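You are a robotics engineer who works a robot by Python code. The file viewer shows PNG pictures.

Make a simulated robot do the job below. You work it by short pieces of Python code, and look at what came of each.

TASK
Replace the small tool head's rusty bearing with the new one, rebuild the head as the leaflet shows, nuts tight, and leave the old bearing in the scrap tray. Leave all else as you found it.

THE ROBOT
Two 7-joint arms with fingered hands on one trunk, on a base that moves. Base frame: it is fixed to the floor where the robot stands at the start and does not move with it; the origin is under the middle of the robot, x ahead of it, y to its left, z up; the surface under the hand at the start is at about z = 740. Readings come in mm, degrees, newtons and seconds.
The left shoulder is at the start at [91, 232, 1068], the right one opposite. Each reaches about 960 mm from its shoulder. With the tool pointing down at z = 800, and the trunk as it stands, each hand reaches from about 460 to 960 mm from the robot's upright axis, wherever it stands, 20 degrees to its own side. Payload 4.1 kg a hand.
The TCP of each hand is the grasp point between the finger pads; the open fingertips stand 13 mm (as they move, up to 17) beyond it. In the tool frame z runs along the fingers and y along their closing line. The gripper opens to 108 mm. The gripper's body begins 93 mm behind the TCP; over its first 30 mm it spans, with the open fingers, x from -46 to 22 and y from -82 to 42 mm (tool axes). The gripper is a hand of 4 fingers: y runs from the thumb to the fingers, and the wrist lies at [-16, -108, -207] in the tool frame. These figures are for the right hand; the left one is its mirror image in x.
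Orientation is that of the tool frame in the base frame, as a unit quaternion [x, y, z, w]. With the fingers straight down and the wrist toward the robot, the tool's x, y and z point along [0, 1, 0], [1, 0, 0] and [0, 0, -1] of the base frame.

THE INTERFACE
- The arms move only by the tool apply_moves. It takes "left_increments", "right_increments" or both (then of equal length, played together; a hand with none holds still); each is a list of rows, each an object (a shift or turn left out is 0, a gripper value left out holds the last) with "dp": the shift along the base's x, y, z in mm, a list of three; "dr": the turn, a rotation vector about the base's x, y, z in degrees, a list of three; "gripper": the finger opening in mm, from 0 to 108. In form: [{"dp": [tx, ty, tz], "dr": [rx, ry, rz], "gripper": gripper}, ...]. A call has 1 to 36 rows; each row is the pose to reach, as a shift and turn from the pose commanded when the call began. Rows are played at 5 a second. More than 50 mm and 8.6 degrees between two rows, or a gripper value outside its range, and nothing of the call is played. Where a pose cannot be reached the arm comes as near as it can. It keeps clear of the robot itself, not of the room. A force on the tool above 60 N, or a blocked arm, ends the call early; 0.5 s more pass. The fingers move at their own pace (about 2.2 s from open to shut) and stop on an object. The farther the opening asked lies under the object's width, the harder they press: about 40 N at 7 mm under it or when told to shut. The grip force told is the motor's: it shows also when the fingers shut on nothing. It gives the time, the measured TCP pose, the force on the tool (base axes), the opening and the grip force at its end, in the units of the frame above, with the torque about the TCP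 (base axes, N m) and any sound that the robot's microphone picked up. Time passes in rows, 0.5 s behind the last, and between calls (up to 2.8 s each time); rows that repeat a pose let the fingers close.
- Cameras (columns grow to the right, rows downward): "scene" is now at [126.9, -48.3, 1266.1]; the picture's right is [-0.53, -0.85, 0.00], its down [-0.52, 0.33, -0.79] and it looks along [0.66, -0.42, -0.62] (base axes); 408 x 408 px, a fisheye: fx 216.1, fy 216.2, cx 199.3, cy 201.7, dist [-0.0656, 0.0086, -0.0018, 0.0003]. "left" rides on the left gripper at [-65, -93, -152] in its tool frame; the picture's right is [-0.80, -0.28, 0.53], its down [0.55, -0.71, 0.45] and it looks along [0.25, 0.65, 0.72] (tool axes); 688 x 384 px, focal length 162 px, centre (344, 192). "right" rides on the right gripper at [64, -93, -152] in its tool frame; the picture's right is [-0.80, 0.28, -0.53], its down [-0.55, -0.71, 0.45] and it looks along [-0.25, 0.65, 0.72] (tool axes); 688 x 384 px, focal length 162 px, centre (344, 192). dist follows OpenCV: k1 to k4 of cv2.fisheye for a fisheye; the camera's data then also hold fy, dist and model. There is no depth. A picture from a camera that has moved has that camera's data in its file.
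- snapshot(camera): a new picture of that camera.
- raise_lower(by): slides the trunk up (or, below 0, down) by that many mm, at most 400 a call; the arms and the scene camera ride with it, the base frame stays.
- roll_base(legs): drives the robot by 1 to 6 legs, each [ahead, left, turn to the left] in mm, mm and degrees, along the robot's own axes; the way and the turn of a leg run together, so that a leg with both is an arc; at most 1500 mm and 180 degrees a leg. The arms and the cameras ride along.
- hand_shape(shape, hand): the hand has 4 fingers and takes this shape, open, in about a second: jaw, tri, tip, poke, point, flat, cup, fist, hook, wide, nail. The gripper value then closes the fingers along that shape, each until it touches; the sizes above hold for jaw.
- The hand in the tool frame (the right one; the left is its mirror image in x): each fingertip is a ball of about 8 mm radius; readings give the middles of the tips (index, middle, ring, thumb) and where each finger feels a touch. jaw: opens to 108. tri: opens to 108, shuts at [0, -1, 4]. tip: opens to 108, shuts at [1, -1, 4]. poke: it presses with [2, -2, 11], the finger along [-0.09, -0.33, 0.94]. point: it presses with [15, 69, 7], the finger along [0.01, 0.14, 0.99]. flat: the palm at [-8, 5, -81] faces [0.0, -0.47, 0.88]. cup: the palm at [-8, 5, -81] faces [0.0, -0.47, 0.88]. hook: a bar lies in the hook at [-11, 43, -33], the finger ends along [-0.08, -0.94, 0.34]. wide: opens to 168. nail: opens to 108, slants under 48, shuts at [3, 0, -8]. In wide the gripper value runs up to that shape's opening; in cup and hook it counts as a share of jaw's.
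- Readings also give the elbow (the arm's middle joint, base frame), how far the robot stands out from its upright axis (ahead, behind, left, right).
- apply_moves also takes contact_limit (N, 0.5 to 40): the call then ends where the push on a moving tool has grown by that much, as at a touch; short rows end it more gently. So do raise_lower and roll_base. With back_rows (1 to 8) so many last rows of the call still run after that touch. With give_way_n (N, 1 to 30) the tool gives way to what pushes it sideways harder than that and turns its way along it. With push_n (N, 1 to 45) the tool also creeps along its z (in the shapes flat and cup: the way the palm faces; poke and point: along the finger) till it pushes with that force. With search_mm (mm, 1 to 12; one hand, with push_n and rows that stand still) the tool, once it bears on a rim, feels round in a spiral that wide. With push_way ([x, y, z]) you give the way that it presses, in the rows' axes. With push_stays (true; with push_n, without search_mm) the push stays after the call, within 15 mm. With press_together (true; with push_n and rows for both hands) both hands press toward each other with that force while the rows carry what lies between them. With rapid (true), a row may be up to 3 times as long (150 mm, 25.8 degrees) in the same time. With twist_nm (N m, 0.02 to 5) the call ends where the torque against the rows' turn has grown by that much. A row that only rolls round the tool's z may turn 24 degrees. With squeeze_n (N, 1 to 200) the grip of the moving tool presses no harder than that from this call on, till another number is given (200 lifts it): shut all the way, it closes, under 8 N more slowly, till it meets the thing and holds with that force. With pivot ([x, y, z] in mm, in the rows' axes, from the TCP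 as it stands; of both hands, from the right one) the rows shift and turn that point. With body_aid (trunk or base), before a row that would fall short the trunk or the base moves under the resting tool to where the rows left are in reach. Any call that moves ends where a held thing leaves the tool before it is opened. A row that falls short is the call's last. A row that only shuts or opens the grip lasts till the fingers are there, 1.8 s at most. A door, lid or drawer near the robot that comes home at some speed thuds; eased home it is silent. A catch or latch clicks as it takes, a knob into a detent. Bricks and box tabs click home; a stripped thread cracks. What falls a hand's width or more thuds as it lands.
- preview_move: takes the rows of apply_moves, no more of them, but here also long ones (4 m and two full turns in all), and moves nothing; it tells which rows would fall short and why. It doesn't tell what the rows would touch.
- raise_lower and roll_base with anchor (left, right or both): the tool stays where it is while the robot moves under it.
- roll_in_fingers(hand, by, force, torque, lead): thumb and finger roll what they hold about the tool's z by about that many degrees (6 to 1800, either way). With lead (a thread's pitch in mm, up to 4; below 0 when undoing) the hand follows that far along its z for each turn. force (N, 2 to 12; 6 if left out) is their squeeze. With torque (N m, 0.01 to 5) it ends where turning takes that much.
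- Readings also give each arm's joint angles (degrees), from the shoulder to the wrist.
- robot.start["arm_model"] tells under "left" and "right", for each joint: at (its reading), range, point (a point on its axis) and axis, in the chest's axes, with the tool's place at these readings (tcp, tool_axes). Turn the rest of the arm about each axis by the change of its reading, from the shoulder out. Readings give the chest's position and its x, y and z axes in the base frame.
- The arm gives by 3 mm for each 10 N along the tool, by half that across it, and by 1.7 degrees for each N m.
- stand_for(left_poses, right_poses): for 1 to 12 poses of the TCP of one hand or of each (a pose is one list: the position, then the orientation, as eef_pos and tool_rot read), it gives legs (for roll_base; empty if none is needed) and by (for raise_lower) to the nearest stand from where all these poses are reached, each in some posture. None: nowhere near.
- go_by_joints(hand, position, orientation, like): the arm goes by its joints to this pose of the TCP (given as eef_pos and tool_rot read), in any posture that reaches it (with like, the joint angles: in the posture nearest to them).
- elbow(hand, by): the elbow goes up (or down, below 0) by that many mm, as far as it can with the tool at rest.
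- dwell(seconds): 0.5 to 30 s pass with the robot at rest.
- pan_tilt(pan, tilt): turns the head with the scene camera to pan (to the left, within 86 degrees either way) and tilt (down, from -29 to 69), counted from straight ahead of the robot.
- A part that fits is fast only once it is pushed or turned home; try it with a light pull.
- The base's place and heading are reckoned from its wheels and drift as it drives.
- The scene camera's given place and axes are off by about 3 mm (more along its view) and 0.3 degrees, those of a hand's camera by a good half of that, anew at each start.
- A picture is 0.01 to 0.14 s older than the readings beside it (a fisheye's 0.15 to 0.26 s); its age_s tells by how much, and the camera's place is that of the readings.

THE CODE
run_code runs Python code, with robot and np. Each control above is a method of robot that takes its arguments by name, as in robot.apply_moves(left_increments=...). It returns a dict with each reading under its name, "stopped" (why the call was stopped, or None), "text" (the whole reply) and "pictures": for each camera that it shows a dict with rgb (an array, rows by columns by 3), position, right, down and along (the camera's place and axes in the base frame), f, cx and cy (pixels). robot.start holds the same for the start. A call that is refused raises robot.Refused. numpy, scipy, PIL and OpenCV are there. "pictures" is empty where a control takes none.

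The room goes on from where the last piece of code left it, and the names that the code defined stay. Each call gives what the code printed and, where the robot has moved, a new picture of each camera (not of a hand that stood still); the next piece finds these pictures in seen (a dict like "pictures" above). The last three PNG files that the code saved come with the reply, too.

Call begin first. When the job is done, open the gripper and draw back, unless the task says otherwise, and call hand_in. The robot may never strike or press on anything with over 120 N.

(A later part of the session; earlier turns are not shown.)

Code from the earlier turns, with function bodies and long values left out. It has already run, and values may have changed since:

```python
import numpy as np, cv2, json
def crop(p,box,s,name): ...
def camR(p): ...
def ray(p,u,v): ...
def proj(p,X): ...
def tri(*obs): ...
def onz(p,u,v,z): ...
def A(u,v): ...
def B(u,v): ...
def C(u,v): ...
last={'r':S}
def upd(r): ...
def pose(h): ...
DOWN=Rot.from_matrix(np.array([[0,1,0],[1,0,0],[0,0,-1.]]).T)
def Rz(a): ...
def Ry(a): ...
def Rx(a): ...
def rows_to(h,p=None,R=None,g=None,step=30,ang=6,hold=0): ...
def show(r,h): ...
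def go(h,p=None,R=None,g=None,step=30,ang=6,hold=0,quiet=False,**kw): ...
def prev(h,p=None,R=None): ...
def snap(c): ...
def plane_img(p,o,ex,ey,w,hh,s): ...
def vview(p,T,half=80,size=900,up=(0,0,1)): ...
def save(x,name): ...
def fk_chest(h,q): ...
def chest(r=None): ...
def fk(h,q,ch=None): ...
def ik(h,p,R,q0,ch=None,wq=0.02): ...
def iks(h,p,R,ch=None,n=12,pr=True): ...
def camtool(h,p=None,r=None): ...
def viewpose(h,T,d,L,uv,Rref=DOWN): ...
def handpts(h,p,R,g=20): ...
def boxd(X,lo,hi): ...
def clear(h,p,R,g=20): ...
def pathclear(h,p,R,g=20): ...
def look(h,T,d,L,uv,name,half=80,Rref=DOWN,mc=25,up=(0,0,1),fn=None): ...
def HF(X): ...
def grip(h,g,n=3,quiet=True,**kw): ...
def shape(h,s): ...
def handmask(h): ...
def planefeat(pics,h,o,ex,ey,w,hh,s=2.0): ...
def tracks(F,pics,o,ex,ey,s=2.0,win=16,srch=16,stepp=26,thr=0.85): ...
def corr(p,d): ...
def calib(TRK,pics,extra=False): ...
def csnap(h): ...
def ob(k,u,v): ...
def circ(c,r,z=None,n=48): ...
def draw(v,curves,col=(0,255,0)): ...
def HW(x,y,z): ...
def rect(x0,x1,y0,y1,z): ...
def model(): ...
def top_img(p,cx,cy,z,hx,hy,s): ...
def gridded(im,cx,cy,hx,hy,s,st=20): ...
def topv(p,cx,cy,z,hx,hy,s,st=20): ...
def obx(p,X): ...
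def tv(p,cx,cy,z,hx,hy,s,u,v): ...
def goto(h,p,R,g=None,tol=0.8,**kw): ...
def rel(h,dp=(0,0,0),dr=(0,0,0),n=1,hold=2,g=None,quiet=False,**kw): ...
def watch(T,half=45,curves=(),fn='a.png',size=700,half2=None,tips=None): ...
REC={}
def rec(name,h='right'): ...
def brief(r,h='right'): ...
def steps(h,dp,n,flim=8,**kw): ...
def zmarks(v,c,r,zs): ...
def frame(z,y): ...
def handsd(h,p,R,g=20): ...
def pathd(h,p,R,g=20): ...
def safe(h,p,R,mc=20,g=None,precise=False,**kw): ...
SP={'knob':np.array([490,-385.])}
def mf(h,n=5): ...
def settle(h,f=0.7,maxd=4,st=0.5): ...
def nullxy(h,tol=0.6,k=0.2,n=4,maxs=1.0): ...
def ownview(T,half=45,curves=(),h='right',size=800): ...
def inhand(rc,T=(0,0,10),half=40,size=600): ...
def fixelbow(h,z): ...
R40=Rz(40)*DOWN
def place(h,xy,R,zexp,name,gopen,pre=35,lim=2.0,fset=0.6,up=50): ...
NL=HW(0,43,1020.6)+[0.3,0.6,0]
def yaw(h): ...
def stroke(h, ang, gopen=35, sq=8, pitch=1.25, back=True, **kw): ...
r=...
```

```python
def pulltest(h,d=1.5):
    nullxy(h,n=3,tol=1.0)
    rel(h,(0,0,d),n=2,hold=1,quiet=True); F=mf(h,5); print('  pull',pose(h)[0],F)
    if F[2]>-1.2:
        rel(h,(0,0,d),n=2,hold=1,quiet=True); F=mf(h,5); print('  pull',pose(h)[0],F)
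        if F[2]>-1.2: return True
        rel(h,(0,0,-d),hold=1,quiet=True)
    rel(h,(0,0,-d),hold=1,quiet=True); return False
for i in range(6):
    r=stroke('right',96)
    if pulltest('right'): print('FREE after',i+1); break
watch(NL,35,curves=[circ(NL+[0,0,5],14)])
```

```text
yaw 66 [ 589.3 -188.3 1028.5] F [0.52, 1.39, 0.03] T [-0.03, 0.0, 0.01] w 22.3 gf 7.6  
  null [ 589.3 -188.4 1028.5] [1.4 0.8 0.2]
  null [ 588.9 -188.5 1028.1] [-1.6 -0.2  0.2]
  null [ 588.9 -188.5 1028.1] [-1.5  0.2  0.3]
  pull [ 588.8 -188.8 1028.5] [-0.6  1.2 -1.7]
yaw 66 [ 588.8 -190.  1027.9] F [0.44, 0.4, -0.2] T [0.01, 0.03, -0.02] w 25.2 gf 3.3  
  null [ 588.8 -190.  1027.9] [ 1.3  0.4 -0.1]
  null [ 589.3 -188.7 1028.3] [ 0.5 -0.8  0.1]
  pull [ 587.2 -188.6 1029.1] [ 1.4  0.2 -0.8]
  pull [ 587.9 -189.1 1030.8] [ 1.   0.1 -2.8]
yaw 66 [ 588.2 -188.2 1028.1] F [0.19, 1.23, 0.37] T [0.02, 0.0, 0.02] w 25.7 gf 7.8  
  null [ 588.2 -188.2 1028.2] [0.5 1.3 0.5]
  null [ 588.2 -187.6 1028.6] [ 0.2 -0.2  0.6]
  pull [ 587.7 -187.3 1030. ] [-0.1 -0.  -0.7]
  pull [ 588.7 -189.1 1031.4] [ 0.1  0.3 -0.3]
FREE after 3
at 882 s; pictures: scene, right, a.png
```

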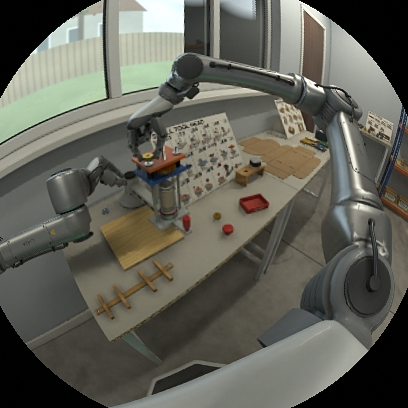

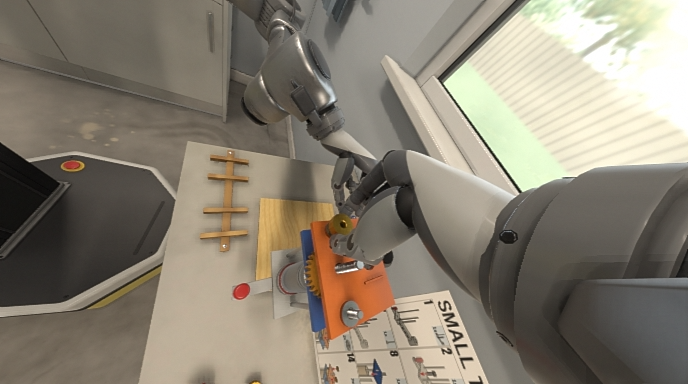

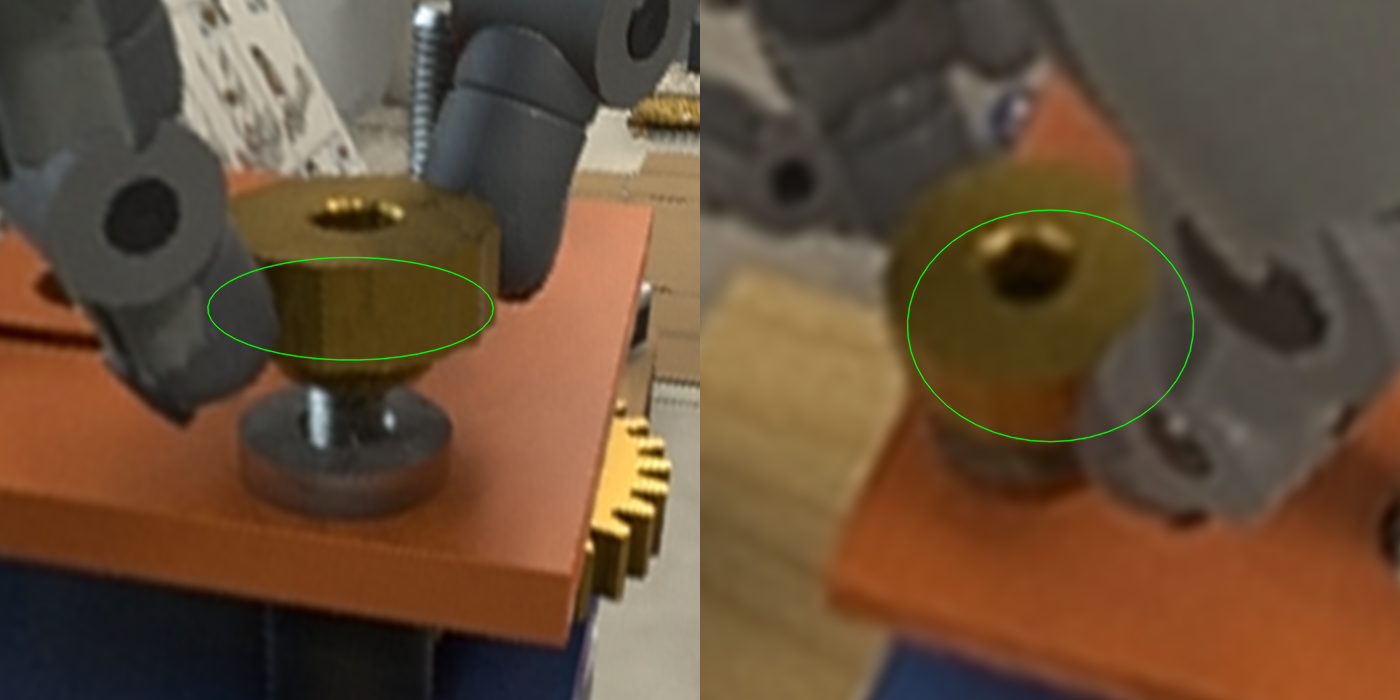

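```python
r=steps('right',(0,0,4),4,flim=4)
rec('nutL_free')
r=rel('right',(0,0,45),n=4,quiet=True)
go('right',[590,-400,1090],R40)
fixelbow('right',1150)
SP['nutL']=np.array([630,-395.])
place('right',SP['nutL'],R40,754,'nutL_table',42,fset=0.2)
p=csnap('right'); save(np.hstack([inhand(REC['nutL_table'])['rgb'],topv(p,*SP['nutL'],755,30,30,10,10)]),'a.png')
```

```text
[ 588.5 -189.  1036.1] F [-0.03, 0.15, -0.63] T [0.0, 0.03, 0.01] w 22.7 gf 8.0  
[ 587.9 -187.9 1039.4] F [-0.31, 0.02, -0.52] T [-0.03, 0.0, 0.0] w 22.7 gf 7.9  
[ 587.7 -187.  1043.5] F [-0.06, -0.28, -0.38] T [-0.02, 0.0, -0.03] w 22.7 gf 8.0  
[ 588.2 -186.9 1047.7] F [-0.02, 0.16, -0.8] T [-0.01, 0.0, 0.02] w 22.7 gf 8.0  
right pos [ 589.6 -401.7 1090.7] rv [-0.1  0.2 40. ] F [-0.4, 0.2, -0.7] T [-0.01, -0.01, 0.0] w 23.1 gf 7.9 stop None t 890.6
    right_touch: [[0.9, 12.5, 4.0], -, -, [-0.9, -12.7, 3.5]] | right joints allow a turn about the tool's z of: [200.0, -80.0]
elbow [220.3, -582.7, 1160.1] [80.1, 91.9, -47.1, 102.4, 113.8, -77.1, -3.7] [589.5, -401.7, 1090.8]
right pos [ 629.8 -395.2  883.4] rv [-0.1  0.4 40. ] F [0.5, 0.5, -0.3] T [-0.03, -0.02, -0.03] w 23.1 gf 8.4 stop None t 894.3
    right_touch: [[-0.2, 13.0, 3.9], -, -, [-0.8, -13.7, 4.2]] | right joints allow a turn about the tool's z of: [170.0, -170.0]
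right pos [ 628.6 -396.2  788.7] rv [-0.1  0.2 40.1] F [-0.3, 0.7, -1.4] T [0.02, 0.0, 0.05] w 22.8 gf 7.7 stop None t 898.4
    left_mean force: [0.1, -0.18, -0.14] | right_mean force: [0.21, -0.31, -0.73] | right_touch: [[0.6, 12.9, 4.0], -, -, [-1.5, -13.9, 2.6]] | right joints allow a turn about the tool's z of: [160.0, -170.0]
[ 629.1 -395.7  752.4] F [0.2, 0.7, -0.1] T [0.03, -0.01, 0.0] w 23.8 gf 8.1 stopped in row 12 (right hand): the force on the tool changed by as much as was asked; the commanded pose now lies on the row's line, as far along as the tool got 
  settle [ 629.1 -395.7  752.4] [0.  0.8 0.7]
right pos [ 629.  -395.6  752.9] rv [-0.1  0.1 40.1] F [-0.8, -0.3, 0.7] T [0.06, -0.06, 0.04] w 38.6 gf 0.1 stop None t 907.2
    left_mean force: [0.09, -0.13, 0.06] | right_mean force: [-0.26, 0.18, 0.77] | right_touch: [[3.4, 29.6, 13.6], -, -, -] | right joints allow a turn about the tool's z of: [160.0, -170.0]
at 909 s; pictures: scene, right, a.png
```

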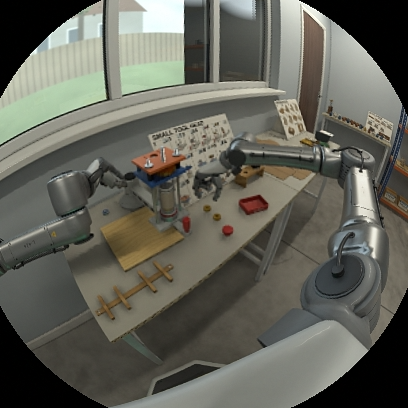

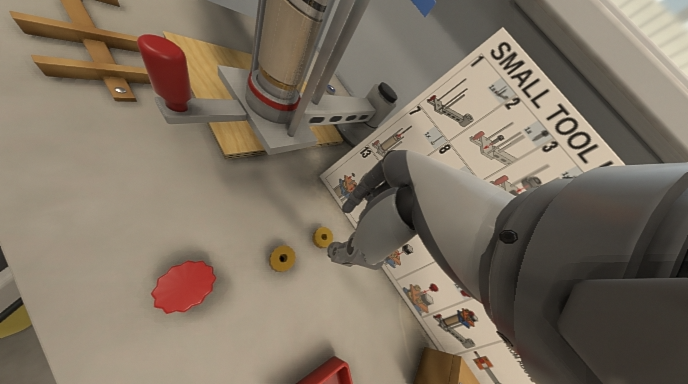

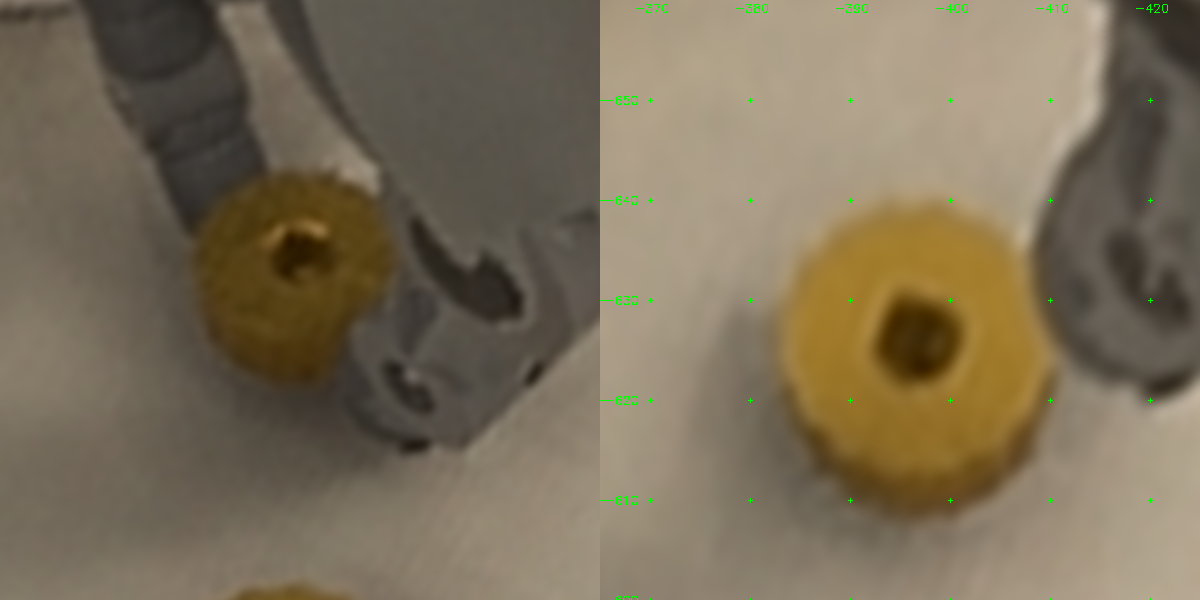

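```python
SP['nutR']=np.array([566.6,-399.]);SP['nutL']=np.array([626.2,-396.7])
safe('right',[600,-400,1090],R40)
shape('right','nail'); grip('right',33)
SL=np.array([588.2,-188.6]);SR=np.array([603.6,-275.0])
RW=Rz(15)*DOWN
safe('right',[*SL,1085],RW,mc=10)
goto('right',[*SL,1040],RW,contact_limit=4)
goto('right',[*SL,1017],RW,step=8,contact_limit=3)
print(last['r']['right_fingertips'],last['r']['right_joint angles'])
watch([*SL,1015],38,curves=[circ([*SL,1011.3],11)],tips='right')
```

```text
right pos [ 599.9 -401.5 1089.1] rv [-0.1  0.1 39.6] F [0.3, -0.4, 0.4] T [-0.03, -0.02, 0.01] w 42.1 gf 0.0 stop None t 911.3
    right joints allow a turn about the tool's z of: [200.0, -70.0]
right pos [ 589.6 -189.6 1086.4] rv [ 0.2  0.  15.3] F [-0.5, 1.3, -0.5] T [-0.01, -0.04, 0.0] w 33.8 gf 0.1 stop None t 917.1
    right joints allow a turn about the tool's z of: [160.0, -160.0]
right pos [ 588.9 -188.9 1040.3] rv [-0.4  0.1 14.9] F [-0.8, -0.8, 0.7] T [-0.02, -0.05, 0.0] w 33.8 gf 0.0 stop None t 921.1
    left_mean force: [-0.27, -0.56, 0.05] | right_mean force: [-0.31, 0.52, 0.04] | right joints allow a turn about the tool's z of: [160.0, -210.0]
right pos [ 590.4 -189.1 1018.1] rv [-0.1  0.2 14.9] F [-0.4, 0.8, -0.2] T [0.0, 0.02, 0.0] w 33.8 gf 0.0 stop None t 924.2
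    left_mean force: [0.34, 0.52, -0.06] | right_mean force: [-0.25, -0.39, 0.21] | right joints allow a turn about the tool's z of: [160.0, -210.0]
[[1.5, 23.5, -8.4], [-8.5, -3.7, -50.5], [-26.4, -8.0, -58.9], [-1.2, -24.5, -9.2]] [84.4, 73.2, -56.8, 129.0, 77.9, -79.7, 62.6]
at 924 s; pictures: scene, right, a.png
```

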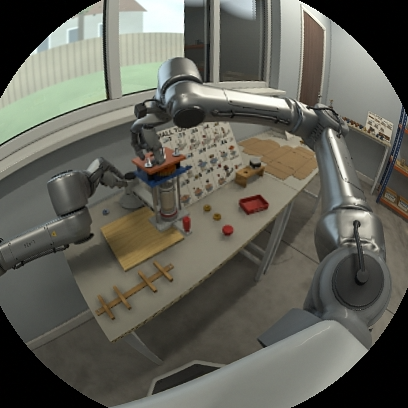

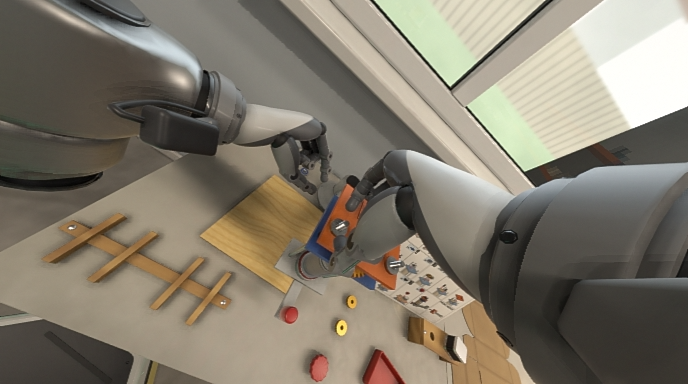

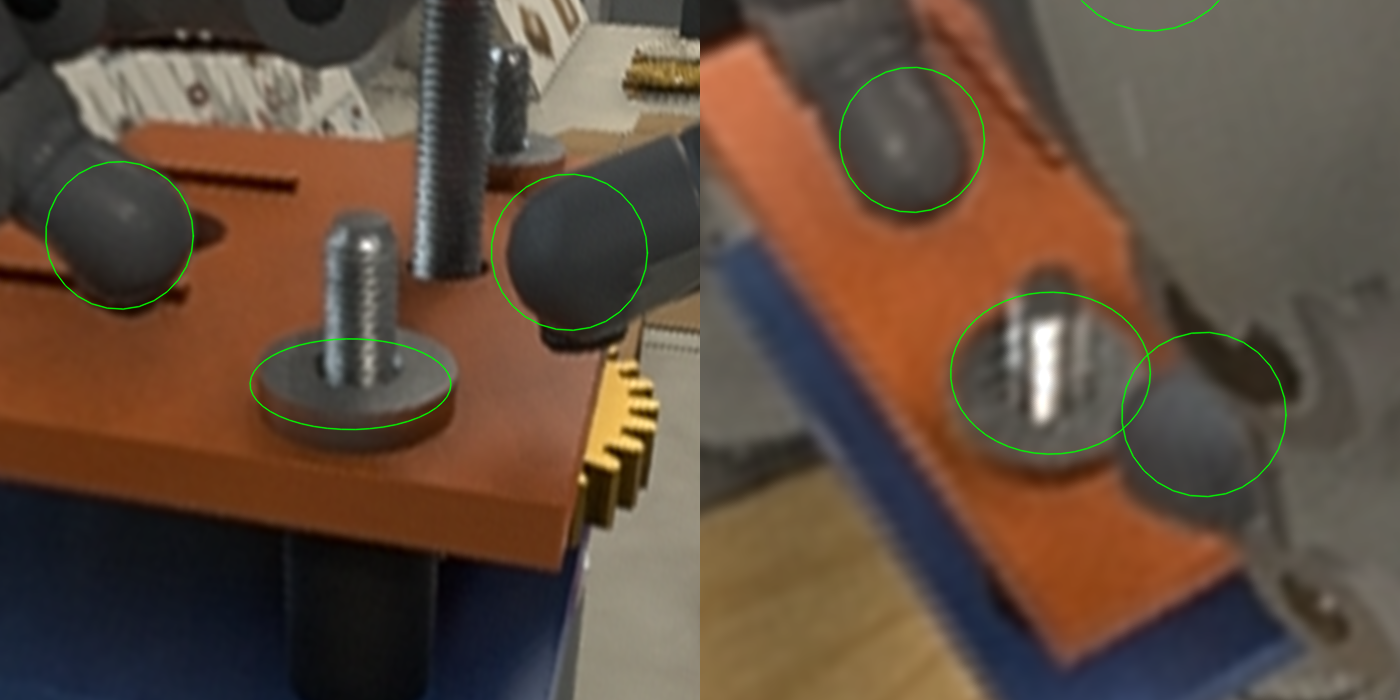

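```python
RW=Rz(35)*DOWN
grip('right',30)
goto('right',[SL[0]-0.3,SL[1]+0.3,1013],RW,step=8,ang=4,contact_limit=3)
r=upd(robot.apply_moves(right_increments=[{'dp':[0,0,0]}]*8,push_n=3)); show(r,'right')
watch([*SL,1015],38,curves=[circ([*SL,1011.3],11)])
```

```text
right pos [ 587.1 -187.9 1014.4] rv [ 0.  -0.2 34.6] F [-0.7, -0.2, 0.0] T [0.01, -0.03, 0.03] w 29.5 gf 0.1 stop None t 928.6
    left_mean force: [-0.19, 0.0, 0.53] | right_mean force: [-0.21, 0.01, 0.09] | right joints allow a turn about the tool's z of: [180.0, -200.0]
right pos [ 587.8 -188.5 1007.5] rv [ 0.  -0.3 34.7] F [0.5, 1.1, 4.3] T [0.04, -0.04, 0.0] w 30.1 gf 0.1 stop None t 930.4
    left_mean force: [-0.14, 0.09, -0.09] | right_mean force: [0.38, 0.13, 1.36] | right_touch: [[5.1, 19.9, 0.5], -, -, -] | right joints allow a turn about the tool's z of: [180.0, -200.0]
at 930 s; pictures: scene, right, a.png
```

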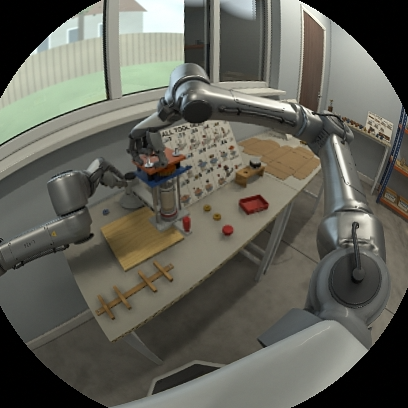

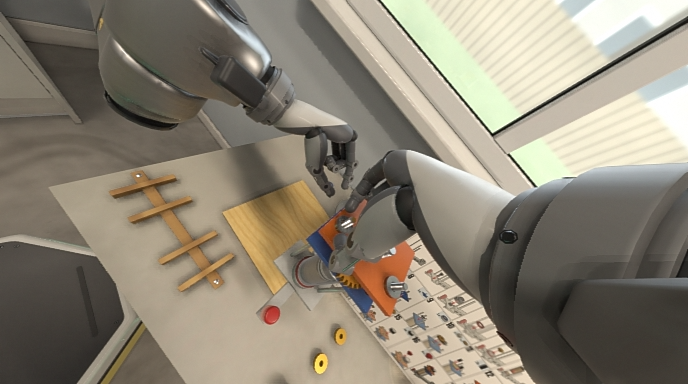

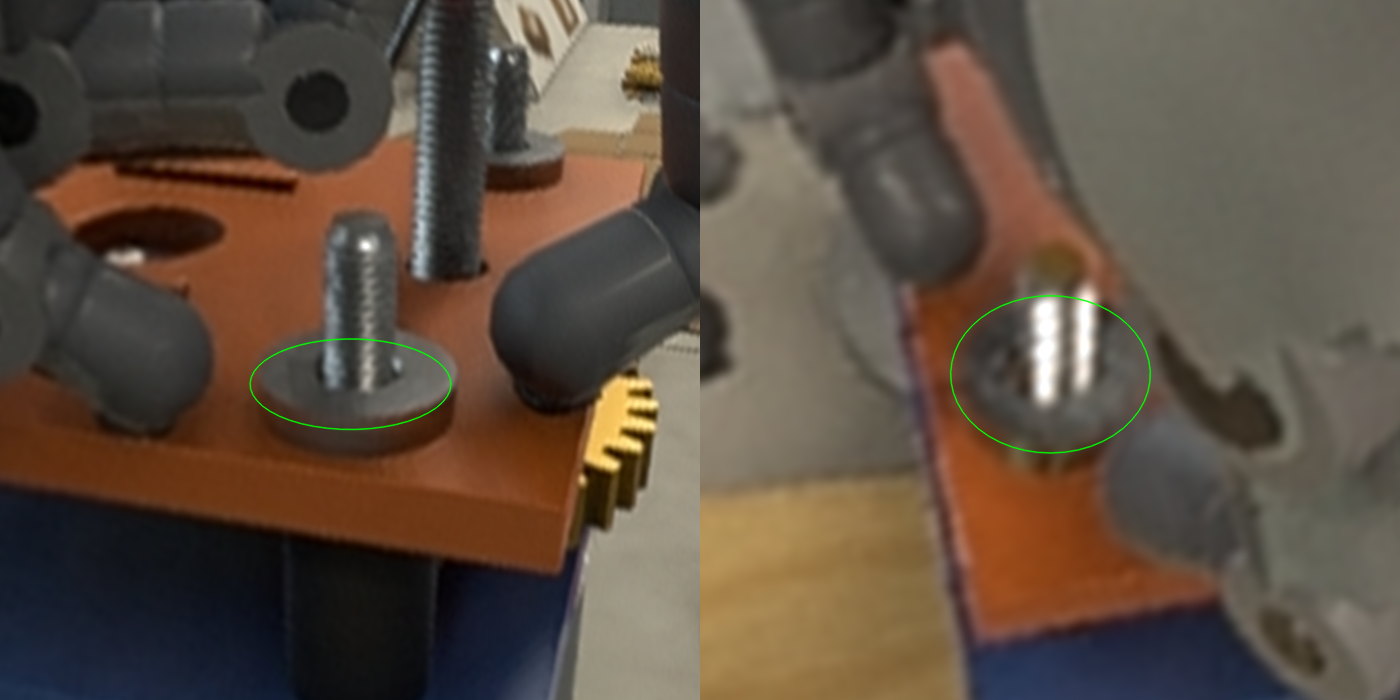

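```python
r=upd(robot.apply_moves(right_increments=[{'gripper':0}]*10,push_n=3,squeeze_n=6)); show(r,'right')
print(r['right_fingertips'])
rec('washL_seat')
watch([*SL,1015],30)
r=steps('right',(0,0,2),2,flim=8)
watch([*SL,1015],30,fn='b.png')
```

```text
right pos [ 587.2 -188.3 1007.6] rv [-0.1 -0.2 34.6] F [-0.5, -0.6, 0.9] T [-0.04, 0.02, -0.02] w 13.3 gf 4.7 stop None t 933.1
    left_mean force: [0.06, -0.07, -0.34] | right_mean force: [-0.27, -0.15, 2.77] | right_touch: [[-2.7, 11.2, -0.6], -, -, [0.0, -10.2, -2.7]] | right joints allow a turn about the tool's z of: [180.0, -200.0]
[[1.7, 13.6, -7.8], [-8.7, -4.3, -58.6], [-26.4, -7.0, -66.9], [1.5, -14.1, -8.9]]
[ 587.1 -188.  1007.9] F [0.14, -2.21, 1.5] T [-0.02, 0.01, 0.01] w 12.1 gf 6.3  
[ 587.5 -188.6 1009.9] F [-0.35, -1.09, -0.79] T [-0.01, -0.01, 0.02] w 12.5 gf 3.3
at 935 s; pictures: scene, right, a.png, b.png
```

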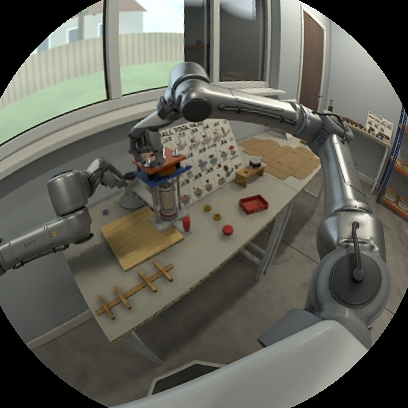

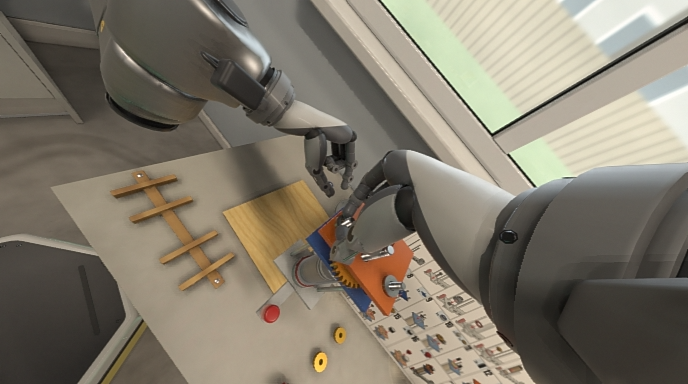

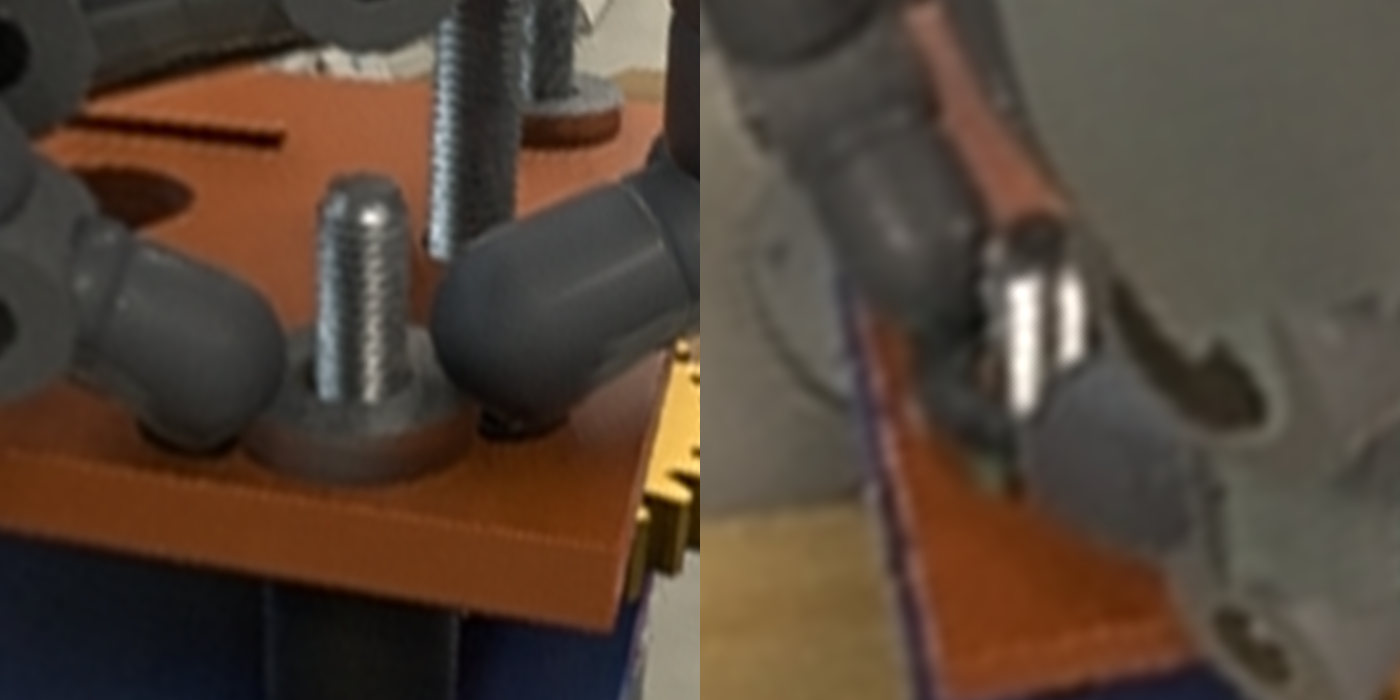

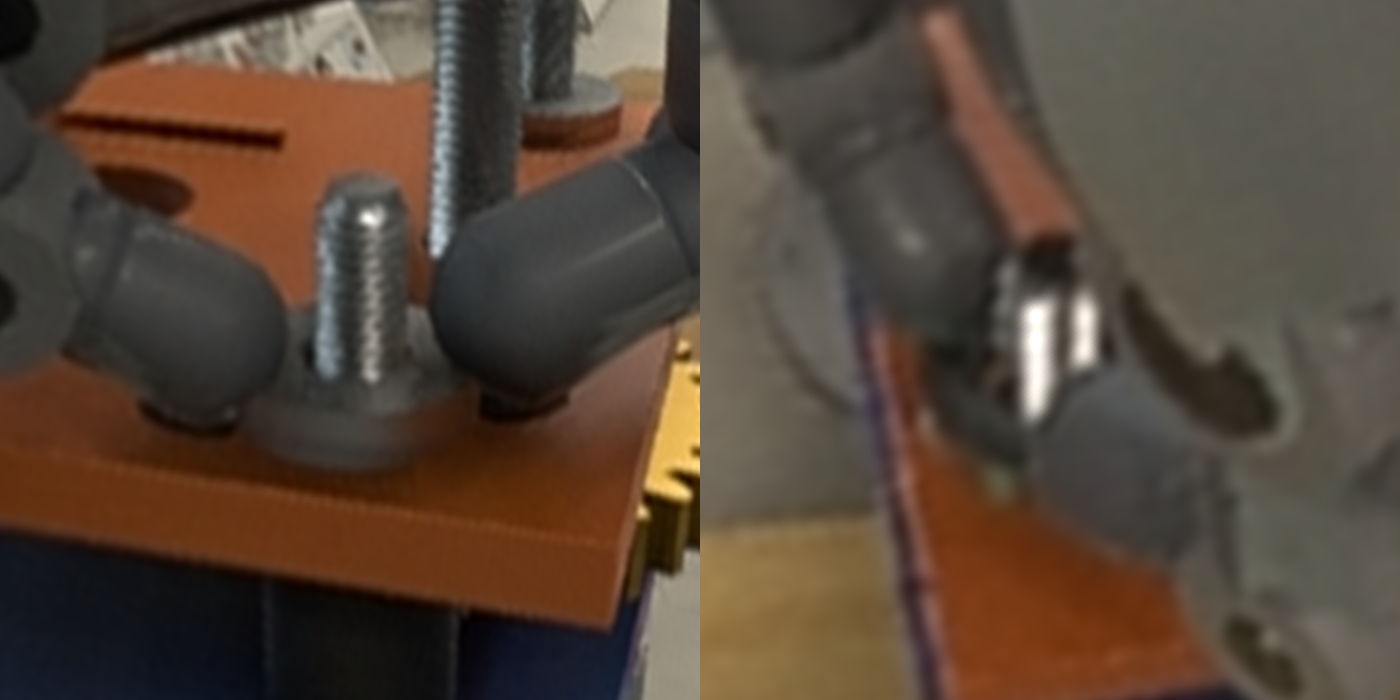

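```python
def liftoff(h,total,st=3,flim=4,k=0.25,tol=0.5):
    d=np.zeros(3)
    for i in range(int(round(total/st))):
        r=rel(h,d+[0,0,st],hold=4,quiet=True); brief(r,h); F=np.array(r[h+'_mean force'])
        if r['stopped'] or np.linalg.norm(F)>flim: break
        d=np.array([F[0],F[1],0])*k if np.hypot(*F[:2])>tol else np.zeros(3)
    return r
nullxy('right',n=2)
r=liftoff('right',21)
rec('washL_free')
watch([*SL,1025],30)
```

```text
null [ 587.5 -188.6 1009.9] [-1.  -1.  -0.3]
  null [ 587.8 -188.2 1011.2] [-0.1 -0.4 -0.4]
[ 585.8 -188.1 1013.9] F [0.13, -0.57, -0.27] T [-0.01, -0.01, -0.02] w 12.6 gf 3.1  
[ 587.3 -187.9 1016.7] F [-0.2, -0.78, -0.74] T [0.01, 0.0, -0.01] w 12.6 gf 3.1  
[ 586.6 -188.8 1018.8] F [-0.52, 0.03, -0.36] T [-0.03, -0.02, -0.05] w 12.6 gf 3.2  
[ 587.4 -188.5 1021.3] F [0.15, 0.26, 0.44] T [-0.01, -0.02, -0.02] w 12.6 gf 3.0  
[ 586.4 -188.9 1024.2] F [-0.11, -0.14, 0.19] T [-0.03, 0.04, 0.0] w 12.6 gf 2.4  
[ 586.7 -187.9 1028. ] F [-0.27, 0.14, -0.2] T [-0.02, 0.05, 0.0] w 12.6 gf 2.9  
[ 586.1 -188.6 1031. ] F [-0.01, -0.02, -0.02] T [0.01, 0.03, 0.01] w 12.6 gf 3.3
at 946 s; pictures: scene, right, a.png
```

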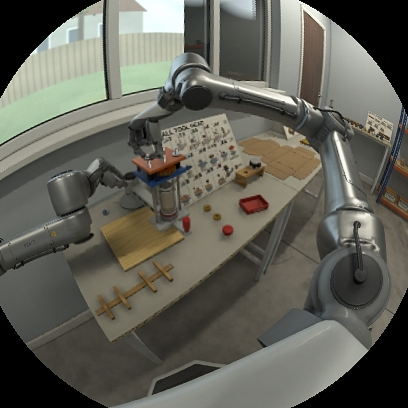

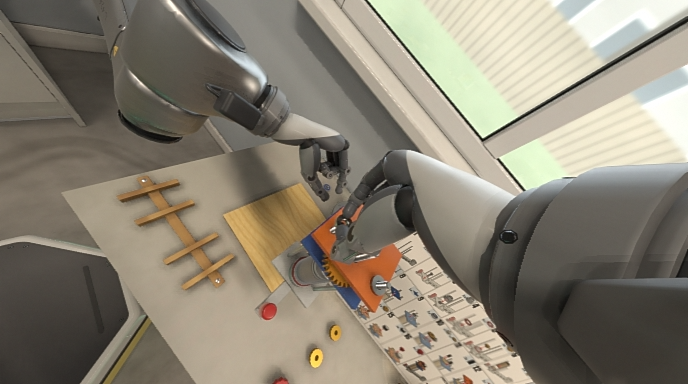

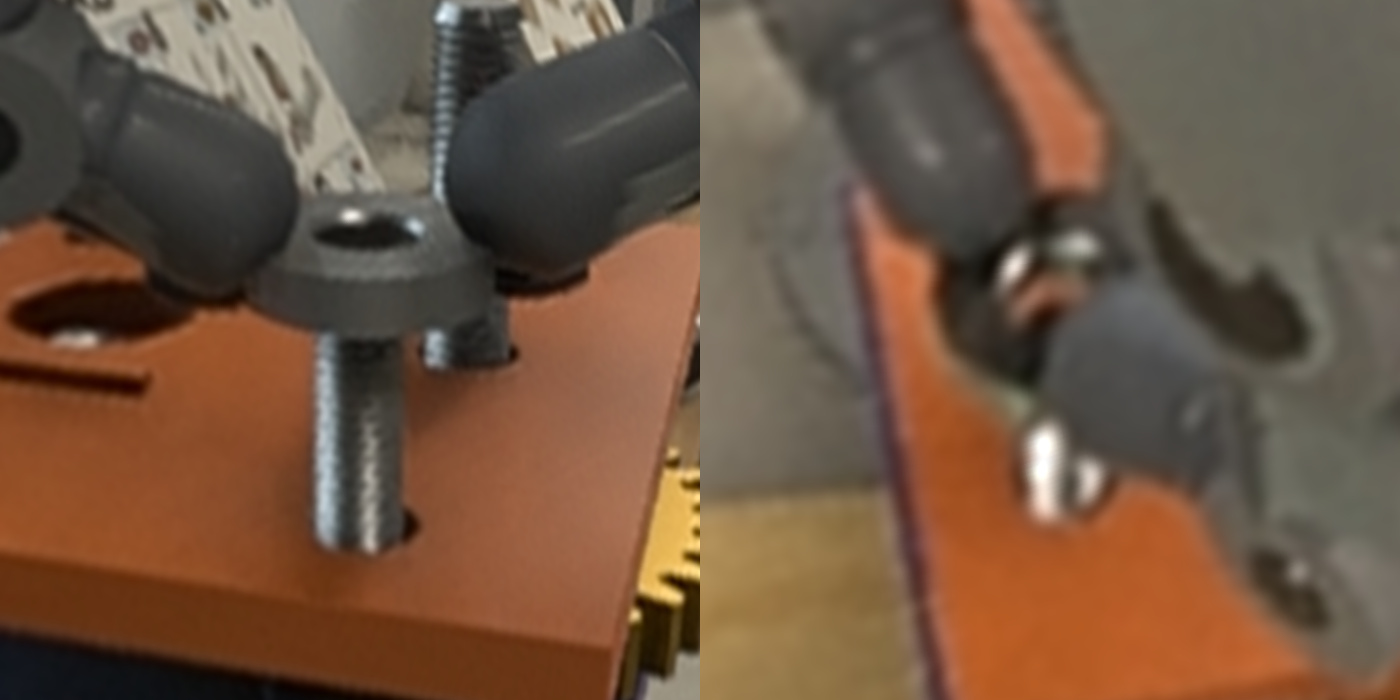

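```python
r=rel('right',(0,0,40),n=5,quiet=True)
go('right',[610,-450,1070],RW,step=15,hold=1)
SP['washL']=np.array([635,-455.])
go('right',[*SP['washL'],870],RW,step=15,hold=1)
place('right',SP['washL'],RW,740.5,'washL_table',31,fset=0.4,up=40)
p=csnap('right'); save(np.hstack([inhand(REC['washL_table'],(0,0,0))['rgb'],topv(p,*SP['washL'],744.5,30,30,10,10)]),'a.png')
```

```text
right pos [ 609.4 -450.6 1069.3] rv [-0.1  0.1 34.8] F [-0.1, 0.3, 0.5] T [0.0, 0.02, 0.01] w 12.6 gf 2.7 stop None t 951.6
    right_touch: [[-2.8, 11.8, -1.0], -, -, [-3.3, -10.0, -1.2]] | right joints allow a turn about the tool's z of: [190.0, -70.0]
right pos [ 634.8 -455.6  869. ] rv [-0.2  0.3 35.2] F [-0.6, -0.1, -0.1] T [0.01, -0.01, -0.02] w 12.6 gf 2.8 stop None t 954.9
    right_touch: [[-1.7, 12.1, -1.3], -, -, [-2.1, -8.5, -0.9]] | right joints allow a turn about the tool's z of: [170.0, -160.0]
right pos [ 636.3 -454.5  871.8] rv [-0.2 -0.4 35.3] F [0.1, -0.1, 0.9] T [0.01, 0.01, -0.02] w 12.6 gf 3.1 stop None t 955.4
    right_touch: [[-2.4, 11.1, -0.7], -, -, [-2.9, -8.6, -1.1]] | right joints allow a turn about the tool's z of: [170.0, -160.0]
right pos [ 634.8 -454.5  776.1] rv [-0.2  0.1 34.8] F [0.8, 0.0, 0.0] T [-0.01, -0.02, 0.01] w 12.6 gf 3.2 stop None t 958.6
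    left_mean force: [0.14, -0.45, 0.12] | right_mean force: [0.07, 0.31, 0.09] | right_touch: [[-1.8, 12.1, -1.0], -, -, [-3.0, -8.8, -0.6]] | right joints allow a turn about the tool's z of: [170.0, -160.0]
[ 636.3 -453.4  741.6] F [-0.3, 1.1, 1.5] T [0.0, 0.0, 0.0] w 12.9 gf 3.1 stopped in row 10 (right hand): the force on the tool changed by as much as was asked; the commanded pose now lies on the row's line, as far along as the tool got 
  settle [ 636.5 -453.5  742.4] [0.2 0.1 1.9]
right pos [ 636.7 -453.5  742.6] rv [-0.2  0.  34.8] F [0.9, 0.4, 1.1] T [0.04, -0.02, -0.03] w 31.0 gf 0.1 stop None t 966.4
    left_mean force: [-0.05, -0.01, -0.2] | right_mean force: [0.12, 0.03, 0.96] | right_touch: [[5.4, 21.5, 1.2], -, -, -] | right joints allow a turn about the tool's z of: [170.0, -160.0]
at 968 s; pictures: scene, right, a.png
```

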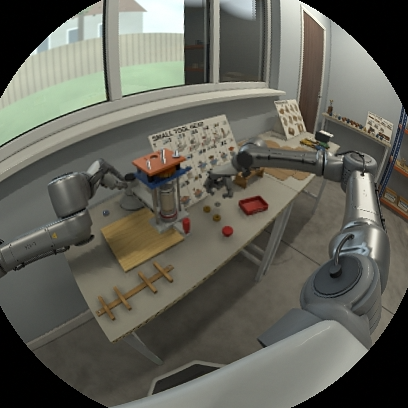

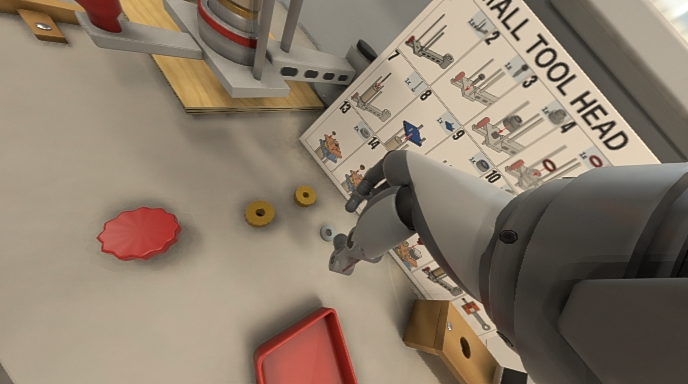

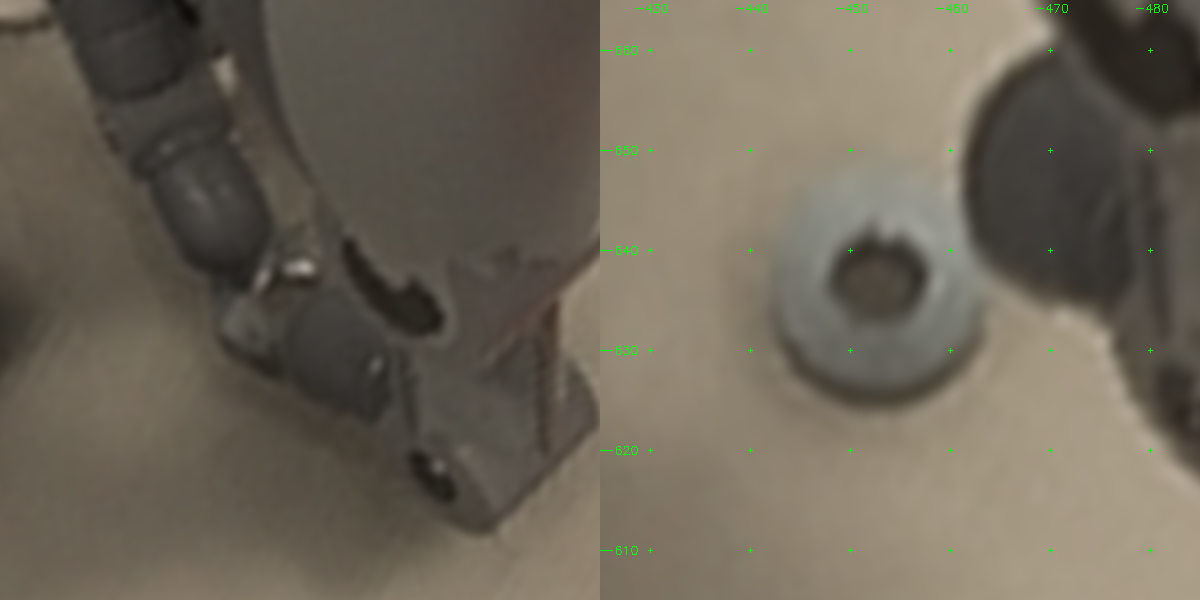

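```python
SP['washL']=np.array([637.3,-453.])
RW2=Rz(-8)*DOWN
safe('right',[610,-420,1085],Rz(15)*DOWN)
grip('right',30)
safe('right',[*SR,1080],RW2,mc=10)
goto('right',[*SR,1040],RW2,contact_limit=4)
goto('right',[SR[0],SR[1],1013.5],RW2,step=8,contact_limit=3)
print(last['r']['right_fingertips'],last['r']['right_joint angles'])
watch([*SR,1015],38,curves=[circ([*SR,1011.3],11)])
```

```text
NOT OK {'head': 107, 'top': 143, 'handle': 168, 'table': 13, 'leaf': 43, 'hands': 258} every row is in reach
right fingertips at the last pose, as now bent (base frame): [[632.0, -413.0, 1092.0], [609.0, -430.0, 1136.0], [609.0, -448.0, 1145.0], [587.0, -426.0, 1094.0]]
Traceback (most recent call last):
  File "code65", line 4, in <module>
    safe('right',[610,-420,1085],Rz(15)*DOWN)
    ~~~~^^^^^^^^^^^^^^^^^^^^^^^^^^^^^^^^^^^^^
  File "code31", line 13, in safe
    if min(c.values())<mc or 'every row is in reach' not in pv['text']: print('NOT OK',c,pv['text']); raise RuntimeError('path')
                                                                                                      ^^^^^^^^^^^^^^^^^^^^^^^^^^
RuntimeError: path
at 968 s; pictures: scene
```

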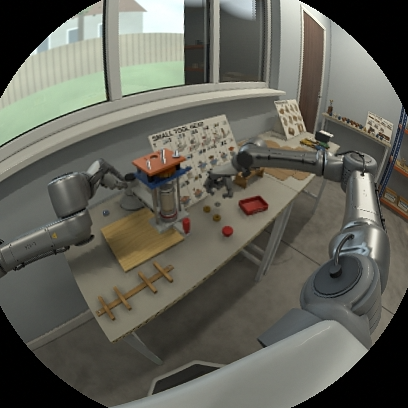

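```python
rel('right',(0,0,40),n=2,quiet=True)
safe('right',[610,-420,1085],Rz(15)*DOWN)
safe('right',[*SR,1080],RW2,mc=10)
goto('right',[*SR,1040],RW2,contact_limit=4)
goto('right',[SR[0],SR[1],1013.5],RW2,step=8,contact_limit=3)
print(last['r']['right_fingertips'],last['r']['right_joint angles'])
watch([*SR,1015],38,curves=[circ([*SR,1011.3],11)])
```

```text
right pos [ 610.8 -418.5 1087. ] rv [-0.4 -0.1 15.5] F [0.0, -0.1, 0.1] T [-0.03, 0.01, 0.02] w 30.6 gf 0.1 stop None t 971.7
    right joints allow a turn about the tool's z of: [170.0, -90.0]
right pos [ 603.4 -277.3 1076.3] rv [ 0.2 -0.4 -8.1] F [0.4, 0.0, 0.6] T [0.01, 0.02, -0.04] w 30.6 gf 0.1 stop None t 973.2
    right joints allow a turn about the tool's z of: [140.0, -150.0]
right pos [ 602.5 -275.4 1040.5] rv [ 0.2  0.  -8.1] F [-0.1, -0.7, -0.1] T [0.05, -0.03, -0.02] w 30.6 gf 0.0 stop None t 976.8
    left_mean force: [-0.22, -0.09, 0.02] | right_mean force: [-0.17, -0.25, 0.0] | right joints allow a turn about the tool's z of: [140.0, -220.0]
right pos [ 602.8 -275.7 1012.7] rv [-0.1 -0.1 -7.7] F [0.1, 0.5, 0.4] T [0.0, 0.0, -0.02] w 30.6 gf 0.1 stop None t 980.0
    left_mean force: [-0.05, 0.08, 0.15] | right_mean force: [-0.48, -0.15, -0.12] | right joints allow a turn about the tool's z of: [140.0, -220.0]
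[[0.7, 23.3, -8.2], [-9.4, -3.7, -50.7], [-26.9, -7.9, -60.1], [0.2, -23.9, -9.1]] [79.3, 78.3, -55.0, 128.2, 72.4, -88.3, 75.6]
at 980 s; pictures: scene, right, a.png
```

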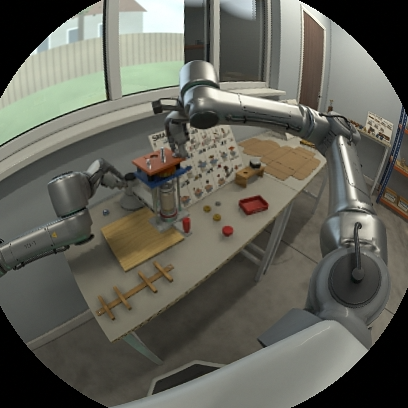

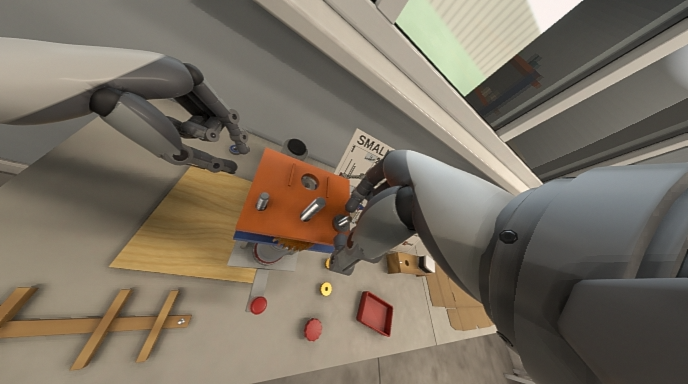

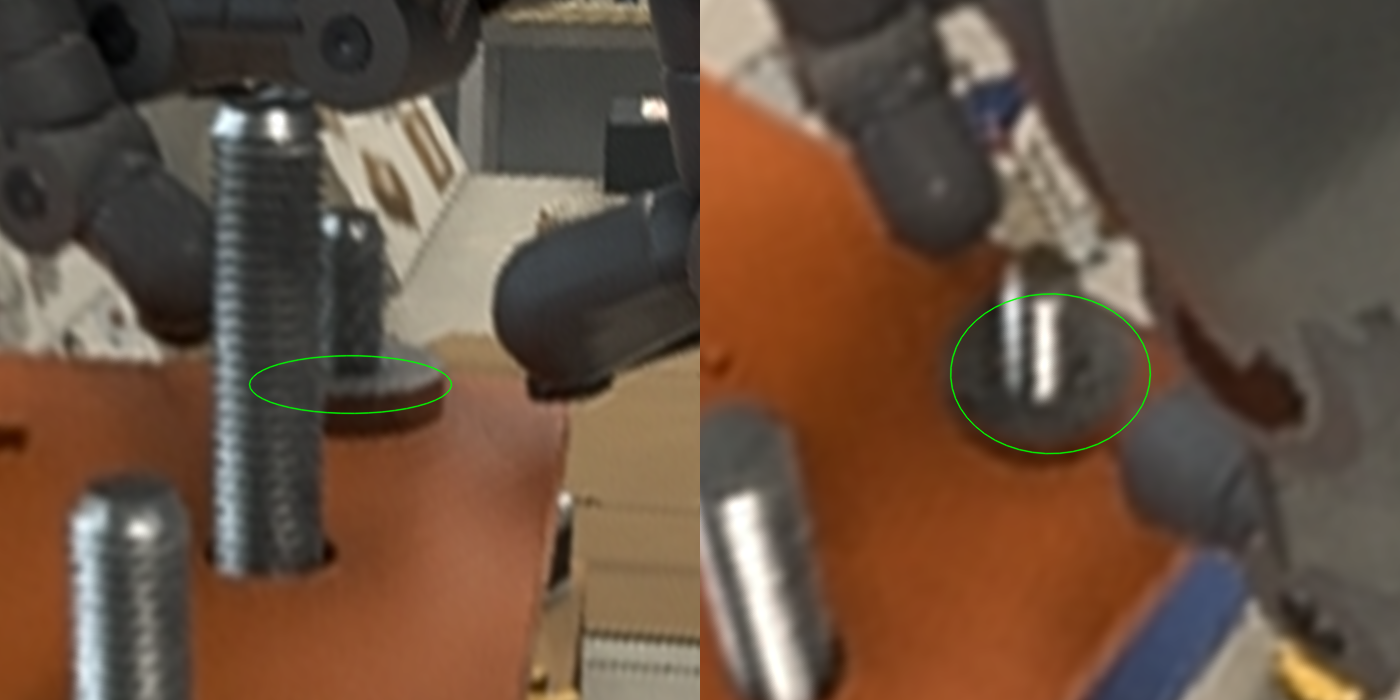

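```python
rel('right',(1.6,1.3,0),quiet=True)
r=upd(robot.apply_moves(right_increments=[{'dp':[0,0,0]}]*8,push_n=3)); show(r,'right')
r=upd(robot.apply_moves(right_increments=[{'gripper':0}]*10,push_n=3,squeeze_n=6)); show(r,'right')
rec('washR_seat')
r=steps('right',(0,0,2),2,flim=8)
nullxy('right',n=2)
watch([*SR,1015],30,fn='a.png')
r=liftoff('right',21)
rec('washR_free')
watch([*SR,1025],30,fn='b.png')
```

```text
right pos [ 604.2 -273.6 1007.3] rv [-0.1 -0.1 -7.9] F [0.9, -0.1, 3.4] T [0.03, -0.06, 0.02] w 31.1 gf 0.2 stop None t 982.9
    left_mean force: [0.06, 0.0, -0.1] | right_mean force: [0.49, -0.12, 1.37] | right_touch: [[4.9, 20.4, 1.0], -, -, -] | right joints allow a turn about the tool's z of: [140.0, -230.0]
right pos [ 604.6 -273.1 1009.1] rv [-0.1 -0.1 -7.7] F [-0.1, 0.1, 1.9] T [0.01, -0.01, 0.01] w 16.1 gf 6.1 stop None t 985.9
    left_mean force: [0.07, 0.07, 0.2] | right_mean force: [-0.41, -0.24, 3.09] | right_touch: [[0.5, 12.1, -2.9], -, -, [-0.8, -10.0, -2.5]] | right joints allow a turn about the tool's z of: [140.0, -220.0]
[ 604.6 -274.9 1008.8] F [-0.19, 0.34, 0.47] T [-0.04, 0.0, -0.02] w 14.5 gf 3.5  
[ 604.  -274.8 1011.9] F [-0.16, 0.16, -0.05] T [-0.01, 0.04, 0.02] w 14.5 gf 2.6  
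  null [ 604.  -274.8 1011.8] [-0.2 -0.   0. ]
[ 604.2 -274.6 1015.4] F [0.07, 0.0, 0.09] T [0.0, -0.02, -0.01] w 14.5 gf 3.4  
[ 603.4 -275.7 1016.6] F [-0.21, -0.02, -0.08] T [0.0, -0.02, 0.01] w 14.5 gf 3.6  
[ 603.  -273.3 1020.1] F [-0.3, -0.01, -0.19] T [-0.01, 0.0, 0.0] w 14.5 gf 3.2  
[ 604.4 -274.3 1023.2] F [-0.67, -0.28, -0.06] T [-0.01, 0.0, -0.03] w 14.5 gf 3.1  
[ 604.4 -274.9 1026.3] F [-0.72, 0.36, -0.02] T [0.02, -0.03, 0.0] w 14.5 gf 2.5  
[ 604.3 -273.2 1029.6] F [-0.12, -0.19, -0.23] T [0.01, -0.01, 0.02] w 14.5 gf 3.0  
[ 603.6 -274.  1032.1] F [0.18, 0.19, -0.12] T [-0.02, 0.04, -0.03] w 14.5 gf 2.8
at 997 s; pictures: scene, right, a.png, b.png
```

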